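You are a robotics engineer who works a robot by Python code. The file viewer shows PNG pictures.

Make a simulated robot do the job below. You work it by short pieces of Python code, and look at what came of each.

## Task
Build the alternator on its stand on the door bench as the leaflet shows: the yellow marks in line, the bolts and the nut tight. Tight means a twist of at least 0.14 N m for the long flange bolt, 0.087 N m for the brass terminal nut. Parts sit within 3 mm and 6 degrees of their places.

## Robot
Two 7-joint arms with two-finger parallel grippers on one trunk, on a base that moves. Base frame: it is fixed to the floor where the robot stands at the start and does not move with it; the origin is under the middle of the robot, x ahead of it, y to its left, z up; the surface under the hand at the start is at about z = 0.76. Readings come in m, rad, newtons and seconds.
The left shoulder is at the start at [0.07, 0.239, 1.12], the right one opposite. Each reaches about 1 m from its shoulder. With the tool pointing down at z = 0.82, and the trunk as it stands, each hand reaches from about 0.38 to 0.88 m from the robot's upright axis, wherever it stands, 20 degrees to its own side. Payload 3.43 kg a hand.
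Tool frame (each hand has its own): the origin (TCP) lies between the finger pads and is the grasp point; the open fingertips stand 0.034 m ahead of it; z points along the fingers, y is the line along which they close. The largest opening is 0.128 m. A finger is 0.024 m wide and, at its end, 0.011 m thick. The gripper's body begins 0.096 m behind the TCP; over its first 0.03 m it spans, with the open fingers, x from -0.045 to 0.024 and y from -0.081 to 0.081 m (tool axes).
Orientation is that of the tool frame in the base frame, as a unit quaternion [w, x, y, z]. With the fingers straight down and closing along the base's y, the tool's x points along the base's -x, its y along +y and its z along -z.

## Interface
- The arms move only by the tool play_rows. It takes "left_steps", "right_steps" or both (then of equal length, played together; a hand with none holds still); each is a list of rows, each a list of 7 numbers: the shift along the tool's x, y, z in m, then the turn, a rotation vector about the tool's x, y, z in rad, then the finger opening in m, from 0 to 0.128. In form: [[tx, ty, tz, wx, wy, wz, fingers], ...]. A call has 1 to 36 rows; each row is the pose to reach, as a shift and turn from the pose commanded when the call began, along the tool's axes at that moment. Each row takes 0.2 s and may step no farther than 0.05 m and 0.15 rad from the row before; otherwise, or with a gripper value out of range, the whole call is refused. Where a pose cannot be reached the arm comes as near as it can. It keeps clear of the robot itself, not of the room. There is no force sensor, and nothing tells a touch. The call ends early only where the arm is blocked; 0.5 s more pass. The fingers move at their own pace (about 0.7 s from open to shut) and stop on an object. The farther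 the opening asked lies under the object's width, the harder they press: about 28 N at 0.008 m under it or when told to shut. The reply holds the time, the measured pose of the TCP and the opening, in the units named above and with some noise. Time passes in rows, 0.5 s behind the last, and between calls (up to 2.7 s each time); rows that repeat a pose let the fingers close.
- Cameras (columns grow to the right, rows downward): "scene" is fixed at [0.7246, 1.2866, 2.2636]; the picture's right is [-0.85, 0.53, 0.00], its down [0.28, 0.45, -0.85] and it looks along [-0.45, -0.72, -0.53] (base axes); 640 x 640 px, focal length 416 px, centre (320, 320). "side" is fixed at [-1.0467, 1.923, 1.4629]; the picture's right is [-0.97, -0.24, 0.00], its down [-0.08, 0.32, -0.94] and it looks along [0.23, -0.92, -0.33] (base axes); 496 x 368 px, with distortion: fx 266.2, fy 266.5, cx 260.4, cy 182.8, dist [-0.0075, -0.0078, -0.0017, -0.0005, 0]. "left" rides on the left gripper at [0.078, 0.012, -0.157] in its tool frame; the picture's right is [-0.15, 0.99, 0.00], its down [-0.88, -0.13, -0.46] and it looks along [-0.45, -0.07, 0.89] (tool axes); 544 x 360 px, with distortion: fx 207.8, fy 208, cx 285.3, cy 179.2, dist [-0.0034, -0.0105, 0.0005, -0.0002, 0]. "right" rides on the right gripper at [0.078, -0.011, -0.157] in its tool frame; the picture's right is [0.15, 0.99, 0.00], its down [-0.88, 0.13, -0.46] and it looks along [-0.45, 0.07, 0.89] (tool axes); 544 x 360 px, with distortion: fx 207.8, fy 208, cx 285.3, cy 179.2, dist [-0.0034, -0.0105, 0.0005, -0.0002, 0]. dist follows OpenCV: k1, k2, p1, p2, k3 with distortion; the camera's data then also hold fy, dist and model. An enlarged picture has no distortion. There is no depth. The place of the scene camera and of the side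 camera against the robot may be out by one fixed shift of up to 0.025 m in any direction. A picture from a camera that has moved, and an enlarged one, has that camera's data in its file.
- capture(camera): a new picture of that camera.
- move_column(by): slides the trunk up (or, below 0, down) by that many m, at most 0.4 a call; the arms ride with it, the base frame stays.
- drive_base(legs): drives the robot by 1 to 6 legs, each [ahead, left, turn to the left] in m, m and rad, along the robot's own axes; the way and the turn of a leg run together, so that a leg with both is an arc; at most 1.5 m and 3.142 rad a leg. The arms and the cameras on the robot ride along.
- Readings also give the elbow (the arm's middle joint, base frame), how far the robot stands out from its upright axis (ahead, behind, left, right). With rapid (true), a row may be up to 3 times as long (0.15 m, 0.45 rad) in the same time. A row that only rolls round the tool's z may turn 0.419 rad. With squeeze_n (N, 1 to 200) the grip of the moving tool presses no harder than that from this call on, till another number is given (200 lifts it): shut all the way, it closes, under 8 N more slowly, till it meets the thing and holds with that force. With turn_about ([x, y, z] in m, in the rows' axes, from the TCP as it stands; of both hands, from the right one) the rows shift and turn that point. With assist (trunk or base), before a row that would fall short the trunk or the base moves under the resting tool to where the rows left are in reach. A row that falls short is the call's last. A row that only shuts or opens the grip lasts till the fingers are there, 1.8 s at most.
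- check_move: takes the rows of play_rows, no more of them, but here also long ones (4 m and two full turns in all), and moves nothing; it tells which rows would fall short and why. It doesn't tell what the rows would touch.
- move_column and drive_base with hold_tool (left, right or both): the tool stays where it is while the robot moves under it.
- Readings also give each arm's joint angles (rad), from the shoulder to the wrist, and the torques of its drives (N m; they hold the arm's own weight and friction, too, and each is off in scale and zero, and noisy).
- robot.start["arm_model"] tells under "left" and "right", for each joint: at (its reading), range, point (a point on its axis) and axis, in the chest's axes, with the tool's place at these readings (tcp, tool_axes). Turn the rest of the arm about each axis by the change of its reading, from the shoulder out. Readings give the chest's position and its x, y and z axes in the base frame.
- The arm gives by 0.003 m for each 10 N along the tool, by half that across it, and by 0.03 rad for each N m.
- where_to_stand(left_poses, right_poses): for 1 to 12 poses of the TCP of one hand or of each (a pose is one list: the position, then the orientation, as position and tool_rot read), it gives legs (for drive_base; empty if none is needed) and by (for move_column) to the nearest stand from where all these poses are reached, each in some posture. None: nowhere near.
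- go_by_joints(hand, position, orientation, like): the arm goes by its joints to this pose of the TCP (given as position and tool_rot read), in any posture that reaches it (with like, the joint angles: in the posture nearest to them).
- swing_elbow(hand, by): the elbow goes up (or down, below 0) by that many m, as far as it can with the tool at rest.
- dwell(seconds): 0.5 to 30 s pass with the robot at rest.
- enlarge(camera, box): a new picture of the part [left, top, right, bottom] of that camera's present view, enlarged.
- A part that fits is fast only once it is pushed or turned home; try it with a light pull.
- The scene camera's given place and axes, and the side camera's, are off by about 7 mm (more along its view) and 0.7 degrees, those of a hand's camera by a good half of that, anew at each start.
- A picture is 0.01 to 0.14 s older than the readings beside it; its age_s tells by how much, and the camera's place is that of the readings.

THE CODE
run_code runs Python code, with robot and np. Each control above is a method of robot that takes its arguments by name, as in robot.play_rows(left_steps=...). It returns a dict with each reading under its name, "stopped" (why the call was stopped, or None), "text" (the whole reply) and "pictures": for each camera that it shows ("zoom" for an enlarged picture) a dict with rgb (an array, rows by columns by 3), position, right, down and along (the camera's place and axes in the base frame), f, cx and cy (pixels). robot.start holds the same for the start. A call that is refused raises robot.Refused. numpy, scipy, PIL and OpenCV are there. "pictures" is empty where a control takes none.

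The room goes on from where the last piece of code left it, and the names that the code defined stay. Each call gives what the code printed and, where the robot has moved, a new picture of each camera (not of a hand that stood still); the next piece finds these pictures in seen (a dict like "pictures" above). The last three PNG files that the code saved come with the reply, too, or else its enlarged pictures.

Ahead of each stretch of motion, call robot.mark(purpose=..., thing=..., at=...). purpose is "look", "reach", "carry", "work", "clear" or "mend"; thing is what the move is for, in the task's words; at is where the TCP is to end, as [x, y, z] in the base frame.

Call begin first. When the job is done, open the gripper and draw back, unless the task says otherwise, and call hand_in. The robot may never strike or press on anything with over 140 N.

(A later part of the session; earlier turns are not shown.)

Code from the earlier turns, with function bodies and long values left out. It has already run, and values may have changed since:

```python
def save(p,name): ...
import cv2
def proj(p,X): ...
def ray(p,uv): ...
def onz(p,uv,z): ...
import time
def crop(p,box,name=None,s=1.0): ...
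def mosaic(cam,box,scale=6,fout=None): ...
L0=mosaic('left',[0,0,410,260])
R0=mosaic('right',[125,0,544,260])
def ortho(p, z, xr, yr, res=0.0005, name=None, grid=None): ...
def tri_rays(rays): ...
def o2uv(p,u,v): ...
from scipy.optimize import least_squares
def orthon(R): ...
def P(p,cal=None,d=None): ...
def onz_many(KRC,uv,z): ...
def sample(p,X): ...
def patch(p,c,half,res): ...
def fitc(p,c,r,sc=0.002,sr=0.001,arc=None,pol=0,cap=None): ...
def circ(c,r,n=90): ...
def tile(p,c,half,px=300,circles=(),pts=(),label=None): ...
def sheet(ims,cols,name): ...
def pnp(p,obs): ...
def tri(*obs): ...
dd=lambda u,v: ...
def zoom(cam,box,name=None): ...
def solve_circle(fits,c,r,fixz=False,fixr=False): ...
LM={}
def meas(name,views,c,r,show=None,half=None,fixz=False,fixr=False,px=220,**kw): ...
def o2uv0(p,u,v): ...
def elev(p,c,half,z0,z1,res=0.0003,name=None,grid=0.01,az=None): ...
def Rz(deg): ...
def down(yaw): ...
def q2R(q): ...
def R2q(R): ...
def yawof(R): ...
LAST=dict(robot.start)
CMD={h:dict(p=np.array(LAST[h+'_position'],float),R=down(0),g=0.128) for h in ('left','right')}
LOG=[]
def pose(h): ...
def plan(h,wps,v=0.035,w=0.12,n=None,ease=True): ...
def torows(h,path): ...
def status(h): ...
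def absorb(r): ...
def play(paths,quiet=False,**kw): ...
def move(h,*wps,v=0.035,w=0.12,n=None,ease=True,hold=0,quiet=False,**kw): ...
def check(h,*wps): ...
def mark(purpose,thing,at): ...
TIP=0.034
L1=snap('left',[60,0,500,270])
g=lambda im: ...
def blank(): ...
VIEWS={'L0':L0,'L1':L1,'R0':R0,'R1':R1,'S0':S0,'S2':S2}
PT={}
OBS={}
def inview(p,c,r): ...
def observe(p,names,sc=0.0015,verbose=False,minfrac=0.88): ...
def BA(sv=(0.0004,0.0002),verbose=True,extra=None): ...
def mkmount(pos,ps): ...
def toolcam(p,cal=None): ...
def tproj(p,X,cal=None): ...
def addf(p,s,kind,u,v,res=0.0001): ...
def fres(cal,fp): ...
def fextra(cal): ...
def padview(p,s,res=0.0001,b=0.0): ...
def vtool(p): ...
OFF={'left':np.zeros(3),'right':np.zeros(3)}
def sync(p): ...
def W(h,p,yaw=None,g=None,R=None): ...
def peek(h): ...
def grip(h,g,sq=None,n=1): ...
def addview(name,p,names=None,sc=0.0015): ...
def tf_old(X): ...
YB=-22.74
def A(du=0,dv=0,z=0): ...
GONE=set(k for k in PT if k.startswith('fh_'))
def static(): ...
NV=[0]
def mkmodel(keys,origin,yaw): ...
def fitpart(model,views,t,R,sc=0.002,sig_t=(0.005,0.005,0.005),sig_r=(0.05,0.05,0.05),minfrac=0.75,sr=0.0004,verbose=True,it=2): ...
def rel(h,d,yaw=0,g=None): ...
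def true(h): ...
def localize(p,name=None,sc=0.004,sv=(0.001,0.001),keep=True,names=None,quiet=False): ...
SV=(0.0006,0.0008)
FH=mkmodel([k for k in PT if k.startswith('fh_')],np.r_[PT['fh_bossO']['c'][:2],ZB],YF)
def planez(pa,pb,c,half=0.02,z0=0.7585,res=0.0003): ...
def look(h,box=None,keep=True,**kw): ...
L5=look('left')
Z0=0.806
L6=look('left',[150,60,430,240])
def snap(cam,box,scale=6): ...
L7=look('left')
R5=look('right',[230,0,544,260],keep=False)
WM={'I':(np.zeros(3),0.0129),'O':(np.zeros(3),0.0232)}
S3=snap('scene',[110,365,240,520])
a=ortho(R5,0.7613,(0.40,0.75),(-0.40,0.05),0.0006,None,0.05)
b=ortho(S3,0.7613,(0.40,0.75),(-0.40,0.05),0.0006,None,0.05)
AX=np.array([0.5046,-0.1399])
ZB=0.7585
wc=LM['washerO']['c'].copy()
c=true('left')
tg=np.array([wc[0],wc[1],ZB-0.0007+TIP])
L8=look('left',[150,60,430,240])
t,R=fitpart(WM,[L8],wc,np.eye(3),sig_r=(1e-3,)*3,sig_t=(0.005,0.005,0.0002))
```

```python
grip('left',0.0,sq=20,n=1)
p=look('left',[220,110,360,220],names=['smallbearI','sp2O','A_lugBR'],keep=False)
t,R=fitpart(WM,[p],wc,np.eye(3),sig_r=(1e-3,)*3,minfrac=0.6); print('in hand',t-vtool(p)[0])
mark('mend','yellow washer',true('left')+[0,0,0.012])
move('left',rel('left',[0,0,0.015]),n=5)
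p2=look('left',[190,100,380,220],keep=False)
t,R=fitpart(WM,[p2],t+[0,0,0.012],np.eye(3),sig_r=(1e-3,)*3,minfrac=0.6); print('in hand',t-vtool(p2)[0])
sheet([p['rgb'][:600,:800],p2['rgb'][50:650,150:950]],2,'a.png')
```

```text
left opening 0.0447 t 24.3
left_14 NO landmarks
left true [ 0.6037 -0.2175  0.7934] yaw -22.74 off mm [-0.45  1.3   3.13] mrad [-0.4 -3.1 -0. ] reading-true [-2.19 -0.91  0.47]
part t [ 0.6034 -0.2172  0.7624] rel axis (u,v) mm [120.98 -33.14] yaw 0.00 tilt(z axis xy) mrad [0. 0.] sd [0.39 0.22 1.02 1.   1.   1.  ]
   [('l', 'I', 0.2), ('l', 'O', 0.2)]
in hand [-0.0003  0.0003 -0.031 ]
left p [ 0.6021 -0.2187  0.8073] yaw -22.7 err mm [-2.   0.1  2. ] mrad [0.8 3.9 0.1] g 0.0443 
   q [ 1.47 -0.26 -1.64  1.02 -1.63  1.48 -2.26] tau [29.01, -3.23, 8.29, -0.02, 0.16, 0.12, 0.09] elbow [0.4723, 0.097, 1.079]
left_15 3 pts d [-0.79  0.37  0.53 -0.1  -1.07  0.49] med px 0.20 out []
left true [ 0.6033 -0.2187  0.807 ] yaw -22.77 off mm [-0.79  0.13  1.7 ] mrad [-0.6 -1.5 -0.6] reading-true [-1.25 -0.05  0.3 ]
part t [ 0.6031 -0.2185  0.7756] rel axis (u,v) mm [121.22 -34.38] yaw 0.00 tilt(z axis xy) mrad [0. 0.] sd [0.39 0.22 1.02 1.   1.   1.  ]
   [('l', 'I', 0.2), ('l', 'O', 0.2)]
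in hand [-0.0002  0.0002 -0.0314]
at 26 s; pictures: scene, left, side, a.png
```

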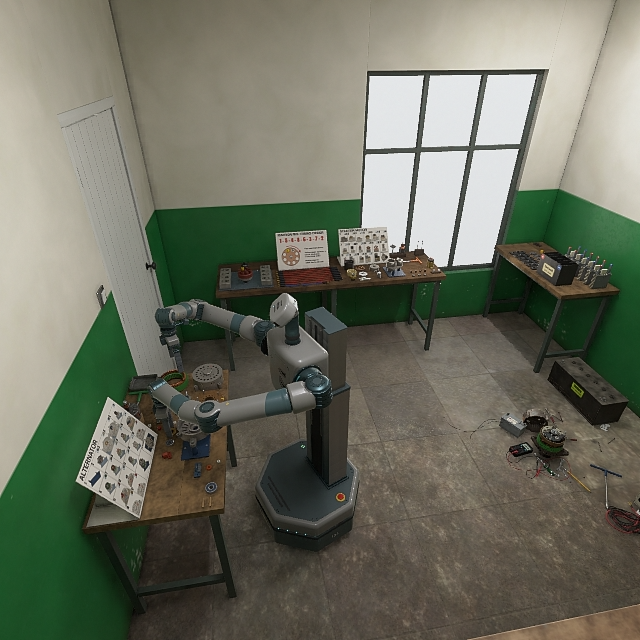

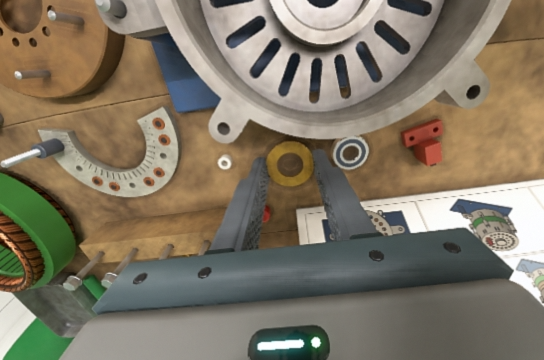

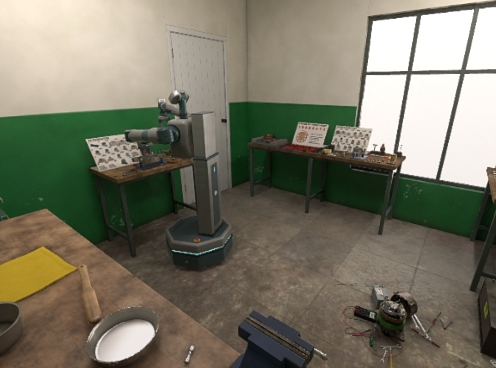

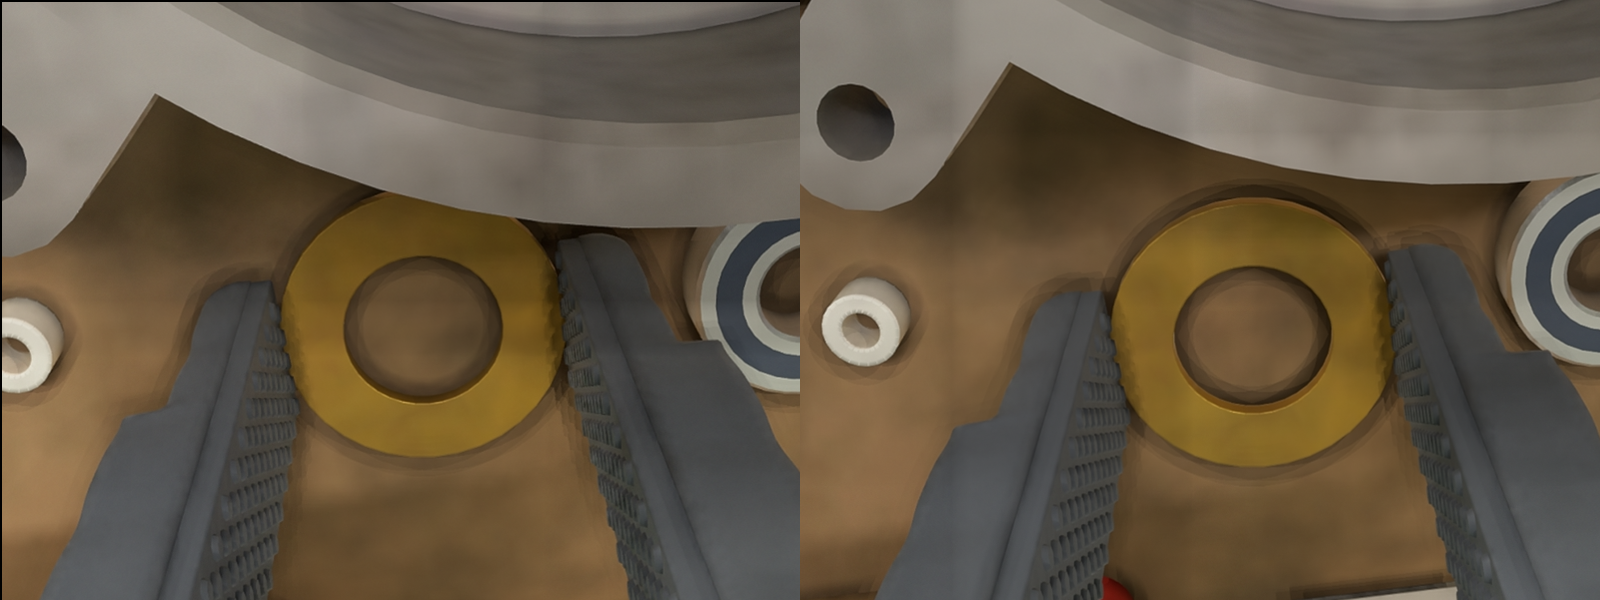

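```python
TIPC=0.035
c=true('left'); tg=A(z=Z0+0.0215+0.010+TIPC)
mark('carry','yellow washer',tg)
move('left',W('left',[c[0],c[1],0.87]),W('left',[c[0]-0.02,c[1]+0.016,0.902]),W('left',A(0.015,-0.005,0.90)),W('left',tg,YB),v=0.022)
L7=look('left'); R5=look('right',[230,0,544,260],keep=False)
t,R=fitpart(WM,[L7,R5],true('left')+[0,0,-0.0318],np.eye(3),sc=0.002,sig_r=(1e-3,)*3,minfrac=0.5); print(t-vtool(L7)[0])
sheet([tile(L7,t,0.045,450,[(t,0.0232),(t,0.0129),(A(z=Z0+0.0215),0.025)]),tile(R5,t,0.045,450,[(t,0.0232),(t,0.0129),(A(z=Z0+0.0215),0.025)])],2,'a.png')
```

```text
left p [ 0.5043 -0.1391  0.8722] yaw -22.7 err mm [-1.1  0.9  1.4] mrad [0.8 3.9 0.1] g 0.0443 
   q [ 1.56 -0.01 -1.58  1.65 -1.58  1.56 -1.88] tau [26.28, -0.73, 9.59, -0.43, -0.1, 0.02, 0.05] elbow [0.4974, 0.2048, 1.113]
left_16 17 pts d [ 0.09 -0.52  0.65  1.13 -1.18  0.18] med px 0.49 out ['ph11']
left true [ 0.5047 -0.1394  0.8726] yaw -22.77 off mm [-0.73  0.68  1.83] mrad [-0.5 -1.4 -0.5] reading-true [-0.36  0.25 -0.43]
right_17 29 pts d [ 0.28  0.06  0.02  0.09  0.29 -0.38] med px 0.08 out []
right true [ 0.4817 -0.3866  1.0445] yaw -0.00 off mm [ 0.02  0.09 -0.07] mrad [ 2.5  2.3 -0. ] reading-true [ 0.08 -0.19  0.27]
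part t [ 0.5047 -0.1393  0.8406] rel axis (u,v) mm [-0.15  0.58] yaw 0.00 tilt(z axis xy) mrad [0. 0.] sd [0.08 0.06 0.18 1.   1.   1.  ]
   [('l', 'I', 0.1), ('l', 'O', 0.2), ('r', 'O', 0.4)]
[ 0.      0.     -0.0321]
at 29 s; pictures: scene, left, side, a.png
```

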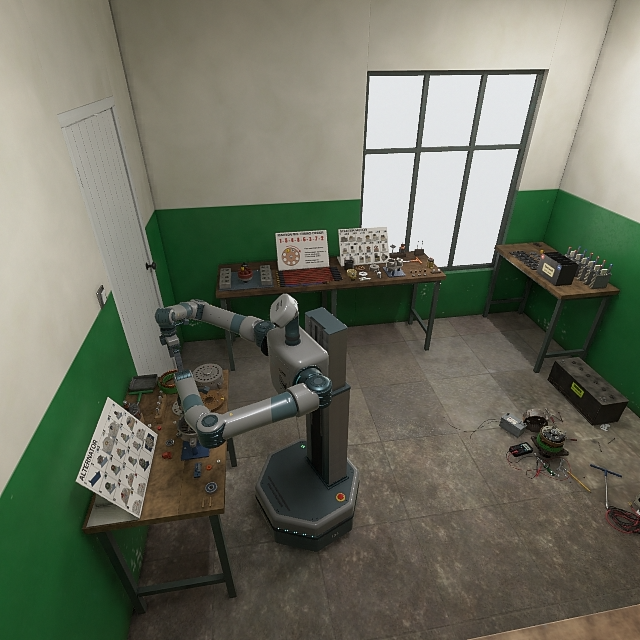

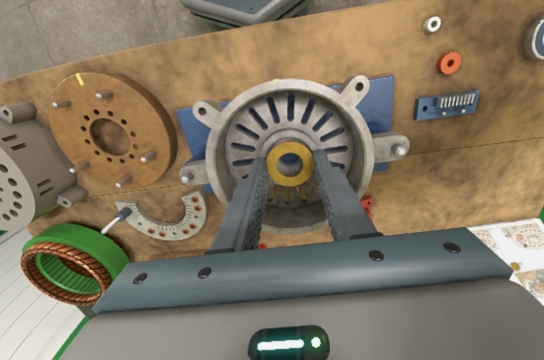

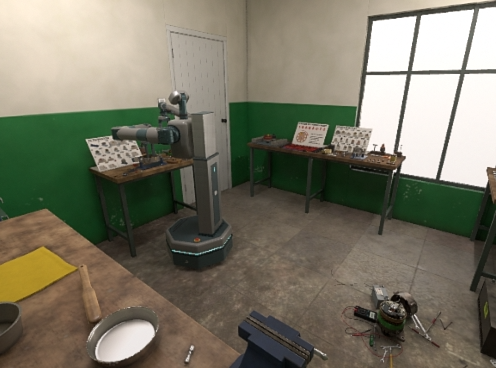

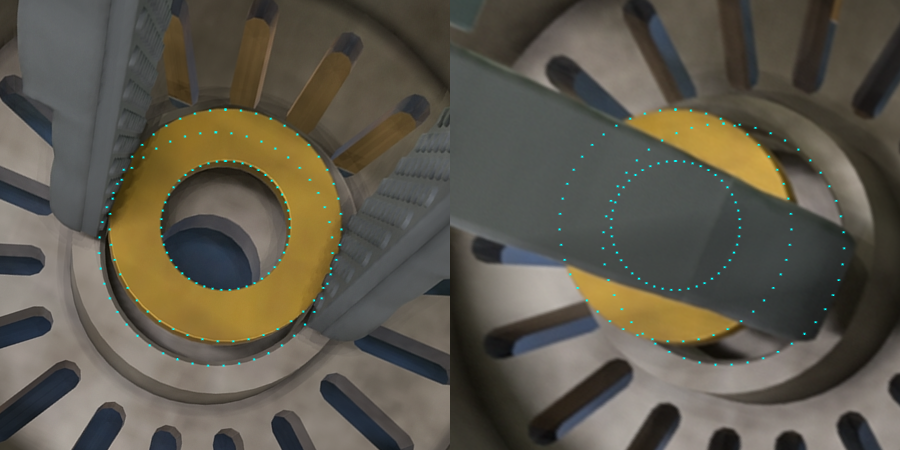

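```python
d=A(z=0.8274+0.0031)-t
mark('carry','yellow washer',true('left')+d)
move('left',rel('left',d),n=4)
p=look('left',[170,60,410,220],keep=False); t,R=fitpart(WM,[p],t+d,np.eye(3),sig_r=(1e-3,)*3,sig_t=(0.003,0.003,0.0004),minfrac=0.5)
if np.linalg.norm(t[:2]-AX)<0.0009:
    mark('clear','yellow washer',true('left'))
    grip('left',0.054)
    p=look('left',[170,60,410,220],keep=False); t,R=fitpart(WM,[p],A(z=Z0+0.0115),np.eye(3),sig_r=(1e-3,)*3,minfrac=0.5)
    sheet([tile(p,t,0.045,450,[(t,0.0232),(t,0.0129)])],1,'a.png')
```

```text
left p [ 0.5053 -0.1395  0.863 ] yaw -22.7 err mm [-0.   1.1  2.3] mrad [2.8 3.5 0.1] g 0.0443 
   q [ 1.55 -0.02 -1.59  1.65 -1.6   1.56 -1.88] tau [26.28, -1.86, 9.68, -0.93, 0.0, -0.13, 0.06] elbow [0.4973, 0.1997, 1.1097]
left_18 2 pts d [-0.15 -0.41  0.92  0.25 -1.   -0.17] med px 0.26 out []
left true [ 0.504  -0.1404  0.8627] yaw -22.83 off mm [-1.3  0.2  2. ] mrad [-0.1 -1.7 -1.5] reading-true [1.29 0.92 0.28]
part t [ 0.5041 -0.1404  0.8306] rel axis (u,v) mm [-0.26 -0.66] yaw 0.00 tilt(z axis xy) mrad [0. 0.] sd [0.16 0.1  0.38 1.   1.   1.  ]
   [('l', 'I', 0.1), ('l', 'O', 0.1)]
left opening 0.0536 t 30.3
left_19 3 pts d [-0.2  -0.15  0.12  0.68 -0.7  -0.73] med px 0.28 out ['A_lugFR']
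left true [ 0.5039 -0.14    0.8631] yaw -22.86 off mm [-1.38  0.64  2.41] mrad [ 0.7 -0.6 -2.1] reading-true [ 1.17  0.48 -0.24]
part t [ 0.5045 -0.1401  0.8179] rel axis (u,v) mm [ 0.02 -0.18] yaw 0.00 tilt(z axis xy) mrad [0. 0.] sd [0.41 0.23 1.14 1.   1.   1.  ]
   [('l', 'I', 0.1), ('l', 'O', 0.1)]
at 30 s; pictures: scene, left, side, a.png
```

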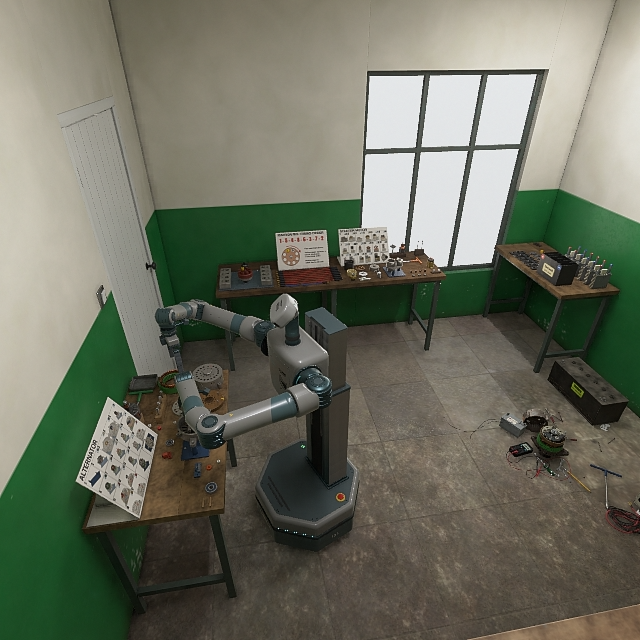

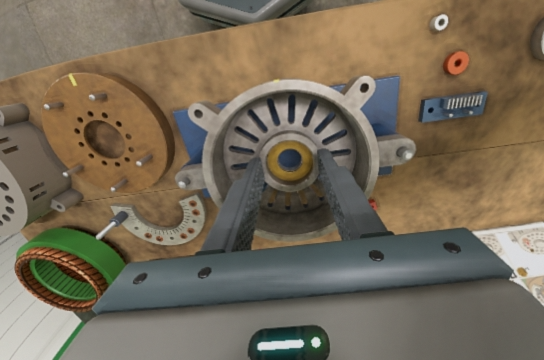

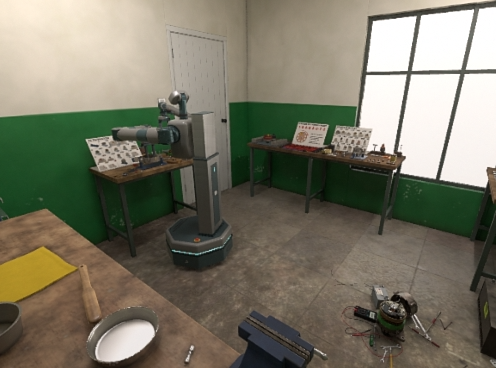

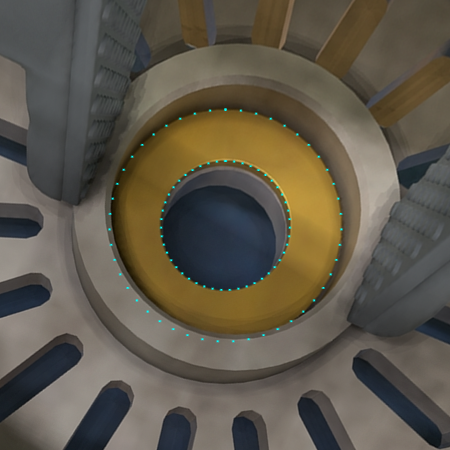

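```python
PT['A_washI']=dict(c=A(z=0.8176),r=0.0129)
bc=PT['bigbearS']['c'].copy(); c=true('left'); print(bc)
OFF['left']=np.array([-0.0009,0.0006,0.0018])
mark('reach','large bearing',[bc[0],bc[1],ZB+0.0103+TIPC])
move('left',W('left',[c[0],c[1],0.895]),W('left',[c[0]+0.005,c[1]+0.05,0.915],g=0.06),W('left',[bc[0]-0.006,bc[1]-0.07,0.895],g=0.064),W('left',[bc[0],bc[1]-0.003,0.845]),W('left',[bc[0],bc[1],ZB+0.026+TIPC],YB),v=0.04)
L9=look('left',[100,40,460,240])
BM={'S':(np.zeros(3),PT['bigbearS']['r']),'I':(np.zeros(3),0.0086),'I2':(np.zeros(3),0.0117)}
t,R=fitpart(BM,[L9,L0,R0],bc,np.eye(3),sig_r=(1e-3,)*3); print(t-vtool(L9)[0])
crop(L9,[0,0,4000,4000],'a.png',0.4);
```

```text
[0.5451 0.1638 0.7728]
left p [0.5439 0.1645 0.8202] yaw -22.8 err mm [-2.1  1.3  2.5] mrad [ 6.3  0.8 -1.8] g 0.0636 
   q [ 1.45  0.67 -1.6   1.98 -1.7   1.52 -2.23] tau [24.37, -0.66, 9.02, 0.14, -0.05, 0.05, 0.08] elbow [0.4227, 0.4795, 1.0787]
left_20 1 pts d [ 0.12  0.05  0.   -0.25  0.53  0.05] med px 0.03 out []
left true [0.5457 0.1637 0.8197] yaw -22.85 off mm [-0.28  0.55  2.  ] mrad [ 4.8 -0.1 -2. ] reading-true [-1.82  0.78  0.5 ]
part t [0.5451 0.1638 0.7727] rel axis (u,v) mm [-80.03 295.73] yaw 0.00 tilt(z axis xy) mrad [0. 0.] sd [0.05 0.05 0.11 1.   1.   1.  ]
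   [('l', 'S', 0.2), ('l', 'I', 1.3), ('l', 'I2', 0.2), ('l', 'S', 0.3), ('l', 'I', 0.8), ('l', 'I2', 0.3), ('r', 'S', 0.2), ('r', 'I', 1.6), ('r', 'I2', 0.2)]
[-0.0006  0.0001 -0.047 ]
at 33 s; pictures: scene, left, side, a.png
```

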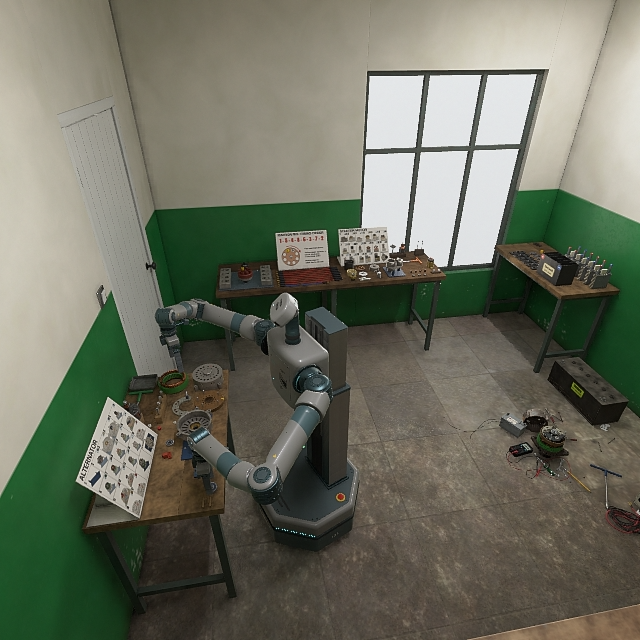

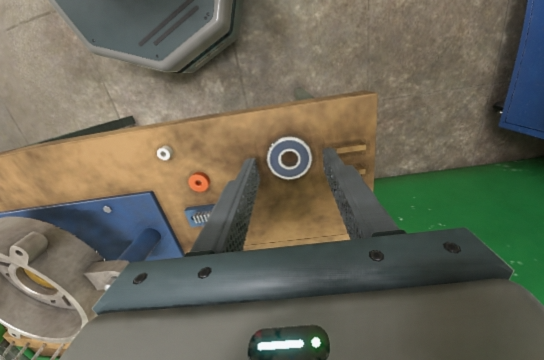

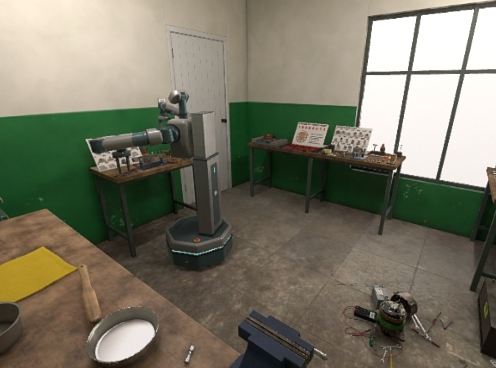

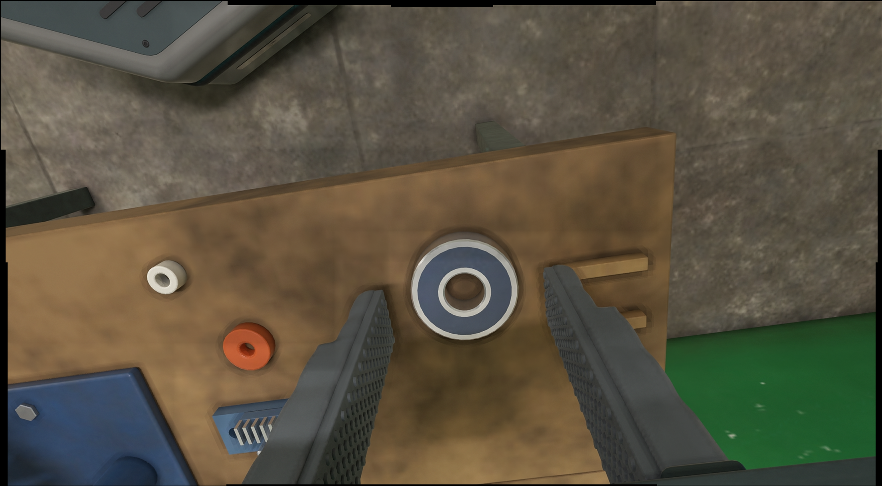

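```python
TR=0.0004; TX=(0.20,0.92); TY=(-0.72,0.32)
def texmap(p):
    im=ortho(p,ZB,TX,TY,TR).astype(np.float32); K,R,C=P(p)
    xs=np.arange(TX[1],TX[0],-TR); ys=np.arange(TY[1],TY[0],-TR); Y,X=np.meshgrid(ys,xs)
    front=((X-C[0])*R[2,0]+(Y-C[1])*R[2,1]+(ZB-C[2])*R[2,2])>0.02
    r_,g_,b_=im[...,0],im[...,1],im[...,2]
    wood=front&(r_>40)&(r_>1.15*g_)&(r_<1.62*g_)&(g_>1.15*b_)&(g_<1.9*b_)
    wood=cv2.morphologyEx(wood.astype(np.uint8),cv2.MORPH_CLOSE,np.ones((5,5),np.uint8))
    g=np.log(im.mean(-1)+5); g=cv2.GaussianBlur(g,(0,0),1.3)-cv2.GaussianBlur(g,(0,0),7)
    return g,cv2.erode(wood,np.ones((57,57),np.uint8))
def mkref():
    global REF
    REF=[texmap(p) for p in (L0,R0,L1)]
mkref()
def texpts(p,s=12,h=20):
    g,m=texmap(p); out=[]; C=P(p)[2]
    for v in range(60,g.shape[0]-60,28):
        for u in range(60,g.shape[1]-60,28):
            if not m[v,u]: continue
            best=None
            for gr,mr in REF:
                if not mr[v,u]: continue
                T=gr[v-h:v+h+1,u-h:u+h+1]; c=cv2.matchTemplate(g[v-h-s:v+h+s+1,u-h-s:u+h+s+1],T,cv2.TM_CCOEFF_NORMED)
                i,j=np.unravel_index(c.argmax(),c.shape)
                if 0<i<2*s and 0<j<2*s and c[i,j]>0.9 and (best is None or c[i,j]>best[0]):
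                    Hs=np.array([[c[i+1,j]+c[i-1,j]-2*c[i,j],(c[i+1,j+1]+c[i-1,j-1]-c[i+1,j-1]-c[i-1,j+1])/4],[0,c[i,j+1]+c[i,j-1]-2*c[i,j]]]);Hs[1,0]=Hs[0,1]
                    ev=np.linalg.eigvalsh(-Hs)
                    if ev[0]<0.25*ev[1] or ev[0]<=0: continue
                    o=-np.linalg.solve(Hs,[(c[i+1,j]-c[i-1,j])/2,(c[i,j+1]-c[i,j-1])/2]); best=(c[i,j],i-s+o[0],j-s+o[1])
            if best:
                X=np.array([TX[1]-v*TR,TY[1]-u*TR,ZB]); out.append((X,proj(p,X-[best[1]*TR,best[2]*TR,0])[0]))
    return out
def localize(p,name=None,sc=0.001,sv=(0.0008,0.001),keep=True,names=None,quiet=False):
    NV[0]+=1; name=name or p.get('name') or '%s_%d'%(p['cam'],NV[0]); p['name']=name
    for k in [o for o in OBS if o[0]==name]: OBS.pop(k)
    if p['cam'] in('scene','side'): return p
    p['d']=np.zeros(6); tp=texpts(p); ks=[]
    TXp=np.array([a for a,b in tp]).reshape(-1,3); Tuv=np.array([b for a,b in tp]).reshape(-1,2)
    for stage in (0,1,2):
        if stage==0 and len(tp)<6: continue
        if stage==1 and len(tp)>=6: continue
        if stage: ks=observe(p,names or static(),sc=0.004 if stage==1 else 0.001,minfrac=0.8)
        X=np.array([PT[k]['c'] for k in ks]).reshape(-1,3); uv=np.array([OBS[(name,k)] for k in ks]).reshape(-1,2)
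        def f(d,rob):
            K,R,C=P(p,d=d); y=(X-C)@R.T@K.T; e1=(y[:,:2]/y[:,2:]-uv).ravel()/0.6
            e2=(onz_many((K,R,C),Tuv,ZB)-TXp)[:,:2].ravel()/0.0002 if len(tp) else np.zeros(0)
            rb=lambda e:np.sign(e)*np.sqrt(2*np.log1p((e/rob)**2/2))*rob**0.5
            return np.r_[rb(e1),rb(e2)*min(1,np.sqrt(15/max(len(tp),1))),d[:3]/sv[0],d[3:]/sv[1]]
        x=p['d']
        for rob in (8,3,1): x=least_squares(f,x,x_scale=0.001,args=(rob,)).x
        p['d']=x
    e=np.linalg.norm(proj(p,X)-uv,axis=1) if ks else np.zeros(0)
    et=np.linalg.norm((onz_many(P(p),Tuv,ZB)-TXp)[:,:2],axis=1)*1e3 if len(tp) else [0]
    if not quiet: print(name,len(ks),'circles med px %.2f'%(np.median(e) if ks else 0),'out',[k for k,x in zip(ks,e) if x>2],len(tp),'grain med mm %.2f'%np.median(et),'d',np.round(p['d']*1e3,2))
    for k,x in zip(ks,e):
        if x>3 or not keep: OBS.pop((name,k))
    if keep: VIEWS[name]=p
    return p
t0=time.time(); localize(L9); sync(L9); print(time.time()-t0)
for p in (L8,L7): localize(p); sync(p)
print(observe(L9,['sp1O','sp1I','orangeI','bigbearS'],verbose=True,minfrac=0.5))
blank()
```

```text
left_20 3 circles med px 1.11 out [] 47 grain med mm 0.16 d [-0.26  0.05  0.6  -0.19  0.54  0.16]
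left true [0.5457 0.1638 0.8196] yaw -22.82 off mm [-0.25  0.61  1.87] mrad [ 4.8  0.4 -1.5] reading-true [-1.85  0.72  0.63]
1.6170754432678223
left_13 3 circles med px 0.50 out [] 5 grain med mm 0.32 d [-0.16  1.21 -0.28 -1.18  0.1  -0.14]
left true [ 0.6029 -0.219   0.7935] yaw -22.76 off mm [-1.21 -0.23  3.24] mrad [-0.3 -0.9 -0.3] reading-true [-1.43  0.22  0.36]
left_16 18 circles med px 0.52 out ['ph11'] 90 grain med mm 0.21 d [-0.13 -0.36  0.63  1.17 -1.14  0.23]
left true [ 0.5047 -0.1394  0.8726] yaw -22.78 off mm [-0.71  0.67  1.78] mrad [-0.5 -1.2 -0.6] reading-true [-0.38  0.26 -0.38]
sp1I [0.07 0.28 0.  ] 0.1 0.82
orangeI [0.05 0.22 0.  ] 0.02 0.88
bigbearS [-0.04  0.09  0.  ] -0.02 1.0
['sp1I', 'orangeI', 'bigbearS']
at 33 s; pictures: a.png
```

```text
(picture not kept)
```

```python
sync(L9)
move('left',W('left',[bc[0],bc[1],ZB+0.0095+TIPC],g=0.054),n=4,quiet=True)
grip('left',0.0,sq=24)
p=look('left',[170,60,410,220],keep=False); GONE.add('bigbearS')
BM={'S':(np.zeros(3),PT['bigbearS']['r']),'I2':(np.zeros(3),0.0117)}
t,R=fitpart(BM,[p],bc,np.eye(3),sig_r=(1e-3,)*3,sig_t=(0.003,0.003,0.0002)); ih=t-vtool(p)[0]; print(ih)
if 0.043<LAST['left_gripper_width']<0.0459:
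    c=true('left'); tg=A(z=0.8274+0.008+0.0142)-ih
    mark('carry','large bearing',tg)
    move('left',W('left',[c[0],c[1],0.83]),W('left',[c[0]-0.006,c[1]-0.06,0.895]),W('left',A(0,0.10,0.918)),W('left',A(0,0.015,0.91)),W('left',tg,YB),v=0.028)
    L7=look('left',keep=False); R5=look('right',[230,0,544,260],keep=False)
    t,R=fitpart(BM,[L7,R5],true('left')+ih,np.eye(3),sc=0.002,sig_r=(1e-3,)*3,minfrac=0.5); print(t-vtool(L7)[0])
    sheet([tile(q,t,0.045,450,[(t,0.0232),(t-[0,0,0.0142],0.0232),(A(z=Z0+0.0215),0.025)]) for q in (L7,R5)],2,'a.png')
```

```text
left true [0.5457 0.1638 0.8196] yaw -22.82 off mm [-0.25  0.61  1.87] mrad [ 4.8  0.4 -1.5] reading-true [-1.85  0.72  0.63]
left opening 0.0455 t 35.6
left_24 2 circles med px 0.78 out [] 22 grain med mm 0.10 d [-0.16  0.02  0.27 -0.02  0.06  0.41]
left true [0.545  0.1638 0.8032] yaw -22.86 off mm [-0.36  0.59  2.05] mrad [ 5.4 -0.6 -2.2] reading-true [-0.79 -0.55  1.32]
part t [0.5451 0.1639 0.7728] rel axis (u,v) mm [-80.04 295.85] yaw 0.00 tilt(z axis xy) mrad [0. 0.] sd [0.1  0.07 0.2  1.   1.   1.  ]
   [('l', 'S', 0.0), ('l', 'I2', 0.0)]
[ 0.0001  0.0001 -0.0303]
left p [ 0.503  -0.1402  0.8808] yaw -22.8 err mm [-1.8  0.4  2.9] mrad [-2.   0.4 -1.8] g 0.0455 
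   q [ 1.57 -0.01 -1.57  1.65 -1.57  1.57 -1.88] tau [26.8, -1.03, 10.0, -1.06, -0.06, -0.06, 0.02] elbow [0.4975, 0.1998, 1.1172]
left_25 20 circles med px 0.47 out ['ph11', 'A_lugFR', 'A_lugFL'] 109 grain med mm 0.22 d [-0.82  0.94  0.11  0.28 -0.75  0.41]
left true [ 0.5038 -0.1406  0.88  ] yaw -22.81 off mm [-0.98 -0.    2.16] mrad [-2.7 -2.2 -1.2] reading-true [-0.83  0.43  0.75]
right_26 28 circles med px 0.14 out [] 285 grain med mm 0.10 d [-0.43  0.11  0.01  0.17  0.59 -0.3 ]
right true [ 0.4819 -0.3866  1.0446] yaw 0.00 off mm [0.23 0.09 0.05] mrad [2.3 2.7 0. ] reading-true [-0.13 -0.19  0.25]
part t [ 0.5041 -0.1408  0.8493] rel axis (u,v) mm [-0.07 -1.  ] yaw 0.00 tilt(z axis xy) mrad [0. 0.] sd [0.08 0.06 0.18 1.   1.   1.  ]
   [('l', 'S', 0.1), ('l', 'I2', 0.1), ('r', 'S', 0.0)]
[ 0.0003 -0.0002 -0.0307]
at 39 s; pictures: scene, left, side, a.png
```

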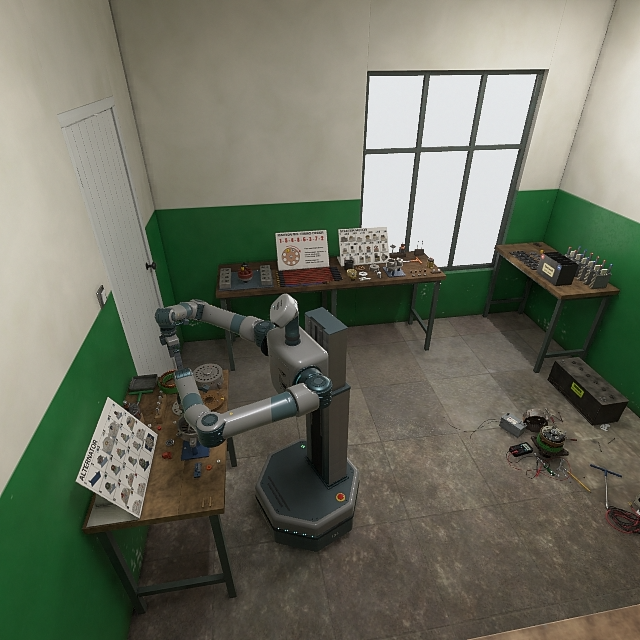

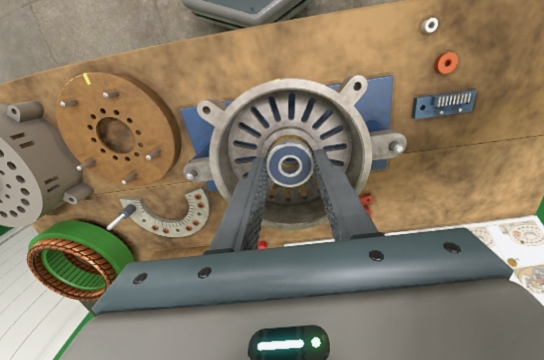

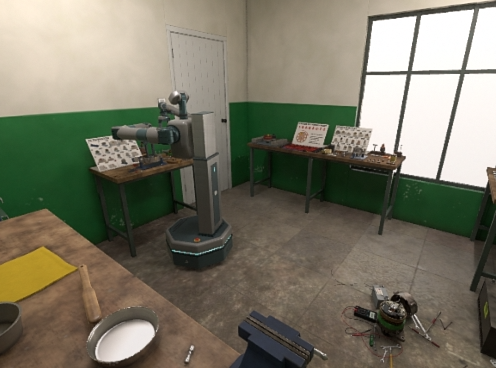

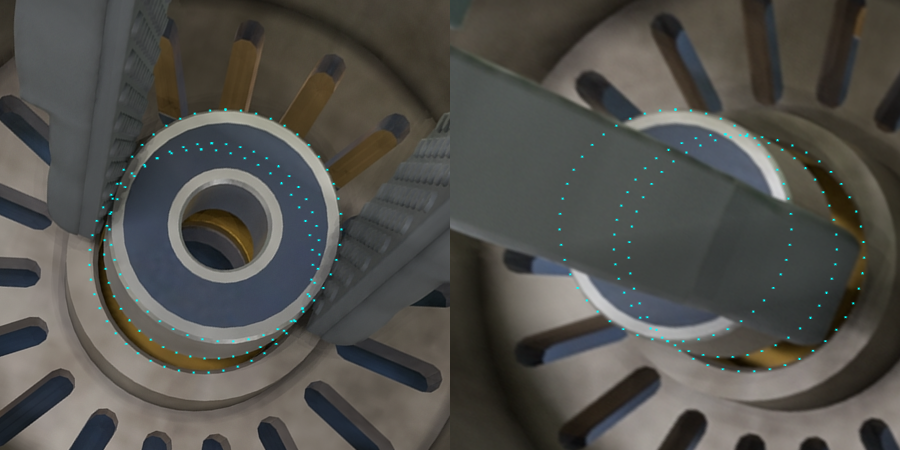

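```python
d=A(z=0.8318)-t
mark('carry','large bearing',true('left')+d)
move('left',rel('left',[d[0],d[1],-0.006]),rel('left',d+[0,0,-0.0008]),v=0.003)
L7=look('left',[130,30,450,230],keep=False); R5=look('right',[230,0,544,260],keep=False)
t,R=fitpart(BM,[L7,R5],true('left')+ih,np.eye(3),sc=0.002,sig_r=(1e-3,)*3,minfrac=0.5); print(t-vtool(L7)[0])
sheet([tile(q,t,0.045,450,[(t,0.0232),(A(z=Z0+0.0215),0.025)]) for q in (L7,R5)],2,'a.png')
```

```text
left p [ 0.5036 -0.1397  0.8635] yaw -22.8 err mm [-1.7  0.   4. ] mrad [-4.3 -1.2 -1.8] g 0.0455 
   q [ 1.55 -0.01 -1.58  1.65 -1.6   1.55 -1.88] tau [25.8, -0.32, 8.67, -0.51, -0.04, 0.47, 0.06] elbow [0.4991, 0.2013, 1.1034]
left_27 7 circles med px 0.37 out [] 77 grain med mm 0.23 d [ 0.11  0.5  -0.52 -0.09 -0.38  0.55]
left true [ 0.5043 -0.1395  0.8633] yaw -22.86 off mm [-0.93  0.28  3.74] mrad [-4.9 -2.2 -2. ] reading-true [-0.74 -0.25  0.21]
right_28 28 circles med px 0.10 out [] 280 grain med mm 0.10 d [-0.13  0.13 -0.05  0.11  0.48 -0.2 ]
right true [ 0.4817 -0.3867  1.0445] yaw -0.00 off mm [ 0.    0.03 -0.09] mrad [ 2.4  2.7 -0.1] reading-true [-0.1  -0.13  0.39]
part t [ 0.5047 -0.1397  0.8327] rel axis (u,v) mm [0.02 0.18] yaw 0.00 tilt(z axis xy) mrad [0. 0.] sd [0.09 0.06 0.19 1.   1.   1.  ]
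   [('l', 'S', 0.1), ('l', 'I2', 0.1), ('r', 'S', 0.2), ('r', 'I2', 2.8)]
[ 0.0004 -0.0003 -0.0306]
at 41 s; pictures: scene, left, side, a.png
```

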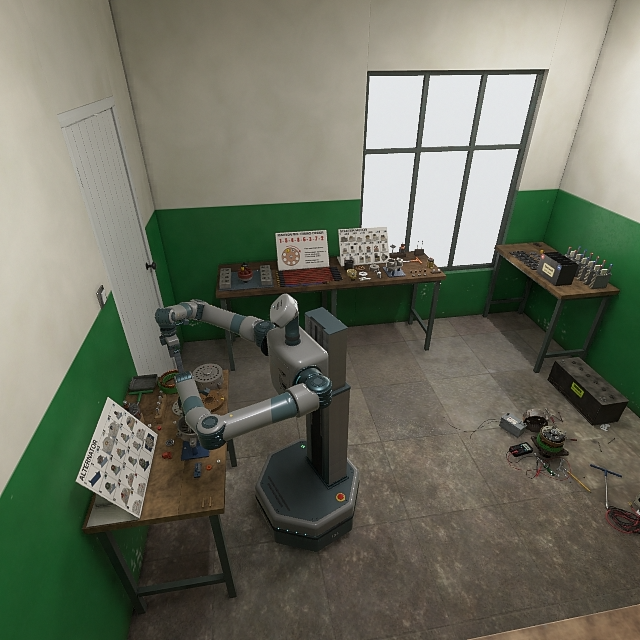

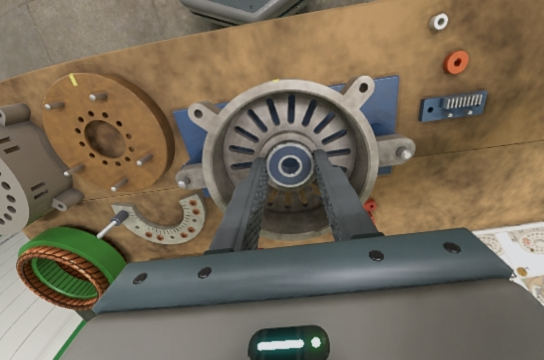

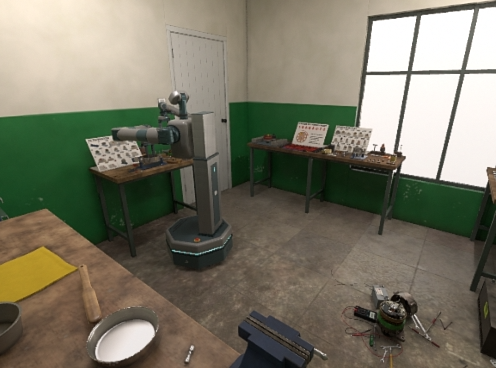

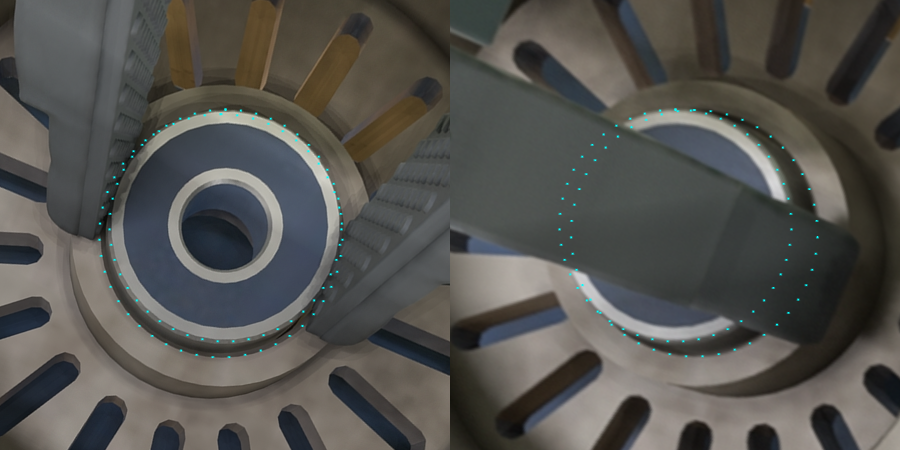

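```python
mark('work','large bearing',true('left')+[0,0,-0.001])
move('left',rel('left',[0,0,-0.006]),n=3)
L7=look('left',[130,30,450,230],keep=False); R5=look('right',[230,0,544,260],keep=False)
t,R=fitpart(BM,[L7,R5],true('left')+ih,np.eye(3),sc=0.002,sig_r=(1e-3,)*3,minfrac=0.5); print(t-vtool(L7)[0])
fitpart(FH,[L7,R5],A(z=Z0),Rz(YB),sc=0.001)
```

```text
left p [ 0.5034 -0.1398  0.8631] yaw -22.7 err mm [-1.9 -0.1  9.6] mrad [0.  0.  0.1] g 0.0452 
   q [ 1.54 -0.01 -1.59  1.65 -1.6   1.56 -1.88] tau [19.97, 0.38, 2.69, -0.7, -0.06, 0.92, 0.05] elbow [0.4966, 0.1976, 1.1058]
left_29 7 circles med px 0.38 out [] 68 grain med mm 0.15 d [-0.31  0.58  0.99 -0.49 -1.41 -0.43]
left true [ 0.5042 -0.1398  0.8624] yaw -22.76 off mm [-1.03 -0.08  8.86] mrad [-2.  -2.9 -0.4] reading-true [-0.84  0.02  0.69]
right_30 28 circles med px 0.08 out [] 288 grain med mm 0.10 d [-0.06 -0.05 -0.08  0.02  0.44 -0.25]
right true [ 0.4812 -0.3867  1.0446] yaw -0.00 off mm [-0.53  0.04  0.  ] mrad [ 2.5  1.9 -0.1] reading-true [1.03 0.56 0.3 ]
part t [ 0.5046 -0.14    0.8317] rel axis (u,v) mm [ 0.05 -0.09] yaw 0.00 tilt(z axis xy) mrad [0. 0.] sd [0.08 0.06 0.19 1.   1.   1.  ]
   [('l', 'S', 0.0), ('l', 'I2', 0.0), ('r', 'S', 0.0)]
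[ 0.0004 -0.0002 -0.0307]
part t [ 0.5046 -0.1401  0.806 ] rel axis (u,v) mm [ 0.04 -0.2 ] yaw -22.77 tilt(z axis xy) mrad [0.2 0.7] sd [0.08 0.08 0.11 1.67 1.7  0.59]
   [('l', 'fh_lugFR', 0.1), ('l', 'fh_lugFL', 0.2), ('r', 'fh_lugFR', 0.1), ('r', 'fh_lugFL', 0.3), ('r', 'fh_lugBL', 0.2), ('r', 'fh_lugBR', 0.1)]
at 42 s; pictures: scene, side, a.png
```

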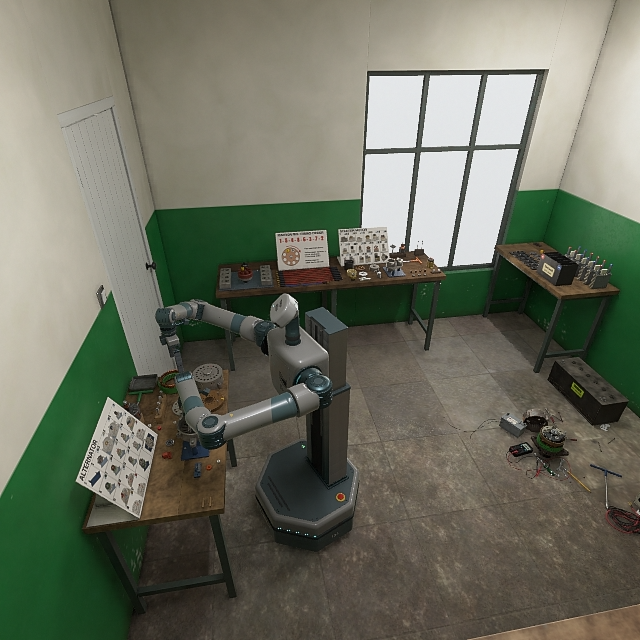

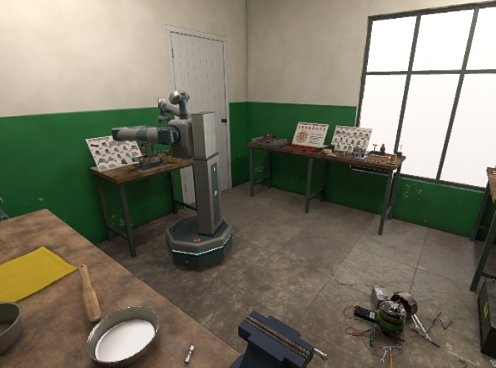

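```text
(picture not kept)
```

```python
mark('work','large bearing',true('left')+[0,0,0.001])
move('left',rel('left',[0,0,0.010]),n=3)
L7=look('left',[130,30,450,230],keep=False); R5=look('right',[230,0,544,260],keep=False)
t,R=fitpart(BM,[L7,R5],true('left')+ih,np.eye(3),sc=0.002,sig_r=(1e-3,)*3,minfrac=0.5); print(t-vtool(L7)[0])
_=fitpart(FH,[L7,R5],A(z=Z0),Rz(YB),sc=0.002)
```

```text
left p [ 0.5024 -0.1384  0.8653] yaw -22.7 err mm [-2.9  1.3  1.8] mrad [-1.6  2.4  0.1] g 0.0452 
   q [ 1.55 -0.01 -1.58  1.65 -1.6   1.56 -1.88] tau [27.37, -1.56, 9.93, -0.44, 0.1, 0.3, 0.05] elbow [0.498, 0.2029, 1.1078]
left_31 8 circles med px 0.45 out [] 79 grain med mm 0.17 d [ 0.42 -0.49  0.75 -0.3  -0.26 -0.02]
left true [ 0.5041 -0.1392  0.8647] yaw -22.73 off mm [-1.21  0.54  1.13] mrad [-3.  -0.8  0.2] reading-true [-1.66  0.8   0.62]
right_32 29 circles med px 0.07 out [] 279 grain med mm 0.10 d [-0.04 -0.03 -0.05  0.09  0.39 -0.19]
right true [ 0.4819 -0.3868  1.0446] yaw -0.00 off mm [ 0.16 -0.07 -0.02] mrad [ 2.6  2.4 -0. ] reading-true [-0.56  0.07  1.02]
part t [ 0.5039 -0.1392  0.8351] rel axis (u,v) mm [-0.88  0.4 ] yaw 0.00 tilt(z axis xy) mrad [0. 0.] sd [0.51 0.28 1.31 1.   1.   1.  ]
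   [('l', 'S', 0.1), ('l', 'I2', 0.1)]
[-0.0001  0.     -0.0296]
part t [ 0.5046 -0.1401  0.8061] rel axis (u,v) mm [ 0.04 -0.16] yaw -22.77 tilt(z axis xy) mrad [0.5 0.5] sd [0.08 0.08 0.11 1.7  1.68 0.59]
   [('l', 'fh_lugFR', 0.1), ('l', 'fh_lugFL', 0.2), ('r', 'fh_lugFR', 0.0), ('r', 'fh_lugFL', 0.3), ('r', 'fh_lugBL', 0.1), ('r', 'fh_lugBR', 0.1)]
at 43 s; pictures: scene, side, a.png
```

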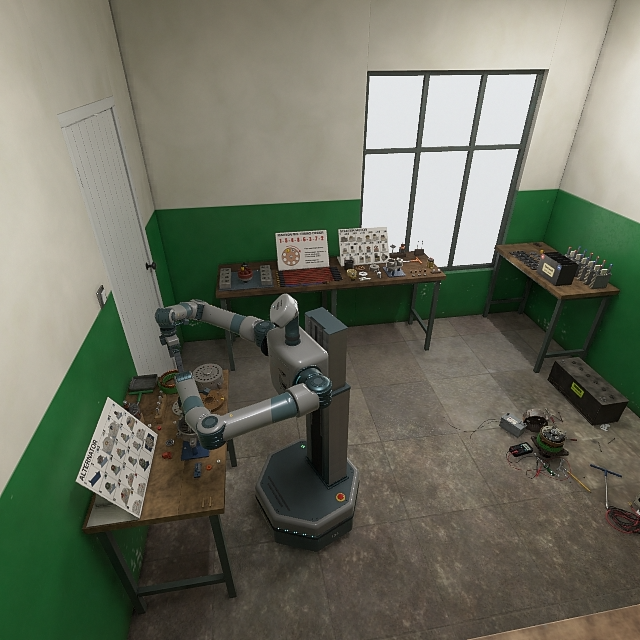

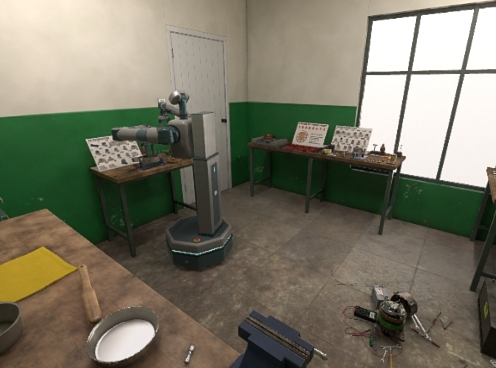

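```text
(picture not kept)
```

```python
mark('clear','large bearing',true('left')+[0,0,-0.001])
play({'left':[rel('left',[0.0004,-0.0005,-0.0012]),rel('left',[0.0004,-0.0005,-0.0012],g=0.056),rel('left',[0.0004,-0.0005,-0.0012],g=0.056)]})
L7=look('left',[130,30,450,230],keep=False); R5=look('right',[230,0,544,260],keep=False)
t,R=fitpart(BM,[L7,R5],A(z=0.832),np.eye(3),sc=0.002,sig_r=(1e-3,)*3,minfrac=0.4); print(t-vtool(L7)[0])
sheet([tile(q,t,0.045,450,[(t,0.0232),(t,0.0204),(A(z=Z0+0.0215),0.031)]) for q in (L7,R5)],2,'a.png')
```

```text
Traceback (most recent call last):
  File "code42", line 3, in <module>
    play({'left':[rel('left',[0.0004,-0.0005,-0.0012]),rel('left',[0.0004,-0.0005,-0.0012],g=0.056),rel('left',[0.0004,-0.0005,-0.0012],g=0.056)]})
    ~~~~^^^^^^^^^^^^^^^^^^^^^^^^^^^^^^^^^^^^^^^^^^^^^^^^^^^^^^^^^^^^^^^^^^^^^^^^^^^^^^^^^^^^^^^^^^^^^^^^^^^^^^^^^^^^^^^^^^^^^^^^^^^^^^^^^^^^^^^^^^^
  File "code14", line 55, in play
    r=robot.play_rows(**{h+'_steps':torows(h,p[i:i+sz]) for h,p in paths.items()},**kw)
                                    ~~~~~~^^^^^^^^^^^^^
  File "code14", line 40, in torows
    rows.append([float(x) for x in np.r_[c['R'].T@(p-c['p']),rv,np.clip(g,0,0.128)]])
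                                                                ~~~~~~~^^^^^^^^^^^
TypeError: '>=' not supported between instances of 'NoneType' and 'int'
at 43 s; pictures: none, as the robot has not moved
```

```python
def rel(h,d,yaw=0,g=None):
    c=CMD[h]; return (c['p']+np.array(d,float),Rz(yaw)@c['R'],c['g'] if g is None else g)
play({'left':[rel('left',[0.0004,-0.0005,-0.0012]),rel('left',[0.0004,-0.0005,-0.0012],g=0.056),rel('left',[0.0004,-0.0005,-0.0012],g=0.056)]})
L7=look('left',[130,30,450,230],keep=False); R5=look('right',[230,0,544,260],keep=False)
t,R=fitpart(BM,[L7,R5],A(z=0.832),np.eye(3),sc=0.002,sig_r=(1e-3,)*3,minfrac=0.4); print(t-vtool(L7)[0])
sheet([tile(q,t,0.045,450,[(t,0.0232),(t,0.0204),(A(z=Z0+0.0215),0.031)]) for q in (L7,R5)],2,'a.png')
```

```text
left p [ 0.5034 -0.1393  0.8644] yaw -22.7 err mm [-2.3  0.9  2.1] mrad [0.4 2.  0.1] g 0.0564 
   q [ 1.55 -0.02 -1.58  1.65 -1.6   1.56 -1.88] tau [27.15, -1.71, 9.6, -0.03, 0.01, -0.07, 0.12] elbow [0.4991, 0.2012, 1.1076]
left_33 7 circles med px 0.26 out [] 72 grain med mm 0.16 d [-0.18 -0.75  0.27 -0.63 -1.05  0.09]
left true [ 0.5045 -0.1399  0.8643] yaw -22.71 off mm [-1.19  0.38  1.99] mrad [ 0.7 -0.4  0.5] reading-true [-1.08  0.55  0.06]
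right_34 28 circles med px 0.06 out [] 294 grain med mm 0.10 d [ 0.03 -0.01 -0.06  0.13  0.35 -0.22]
right true [ 0.4818 -0.3866  1.0445] yaw -0.00 off mm [ 0.1   0.05 -0.11] mrad [ 2.5  2.5 -0. ] reading-true [-0.5   0.05  1.01]
part t [ 0.5049 -0.14    0.8328] rel axis (u,v) mm [0.28 0.06] yaw 0.00 tilt(z axis xy) mrad [0. 0.] sd [0.09 0.06 0.19 1.   1.   1.  ]
   [('l', 'S', 0.0), ('l', 'I2', 0.0), ('r', 'S', 0.2), ('r', 'I2', 3.8)]
[ 0.0004 -0.0001 -0.0315]
at 44 s; pictures: scene, left, side, a.png
```

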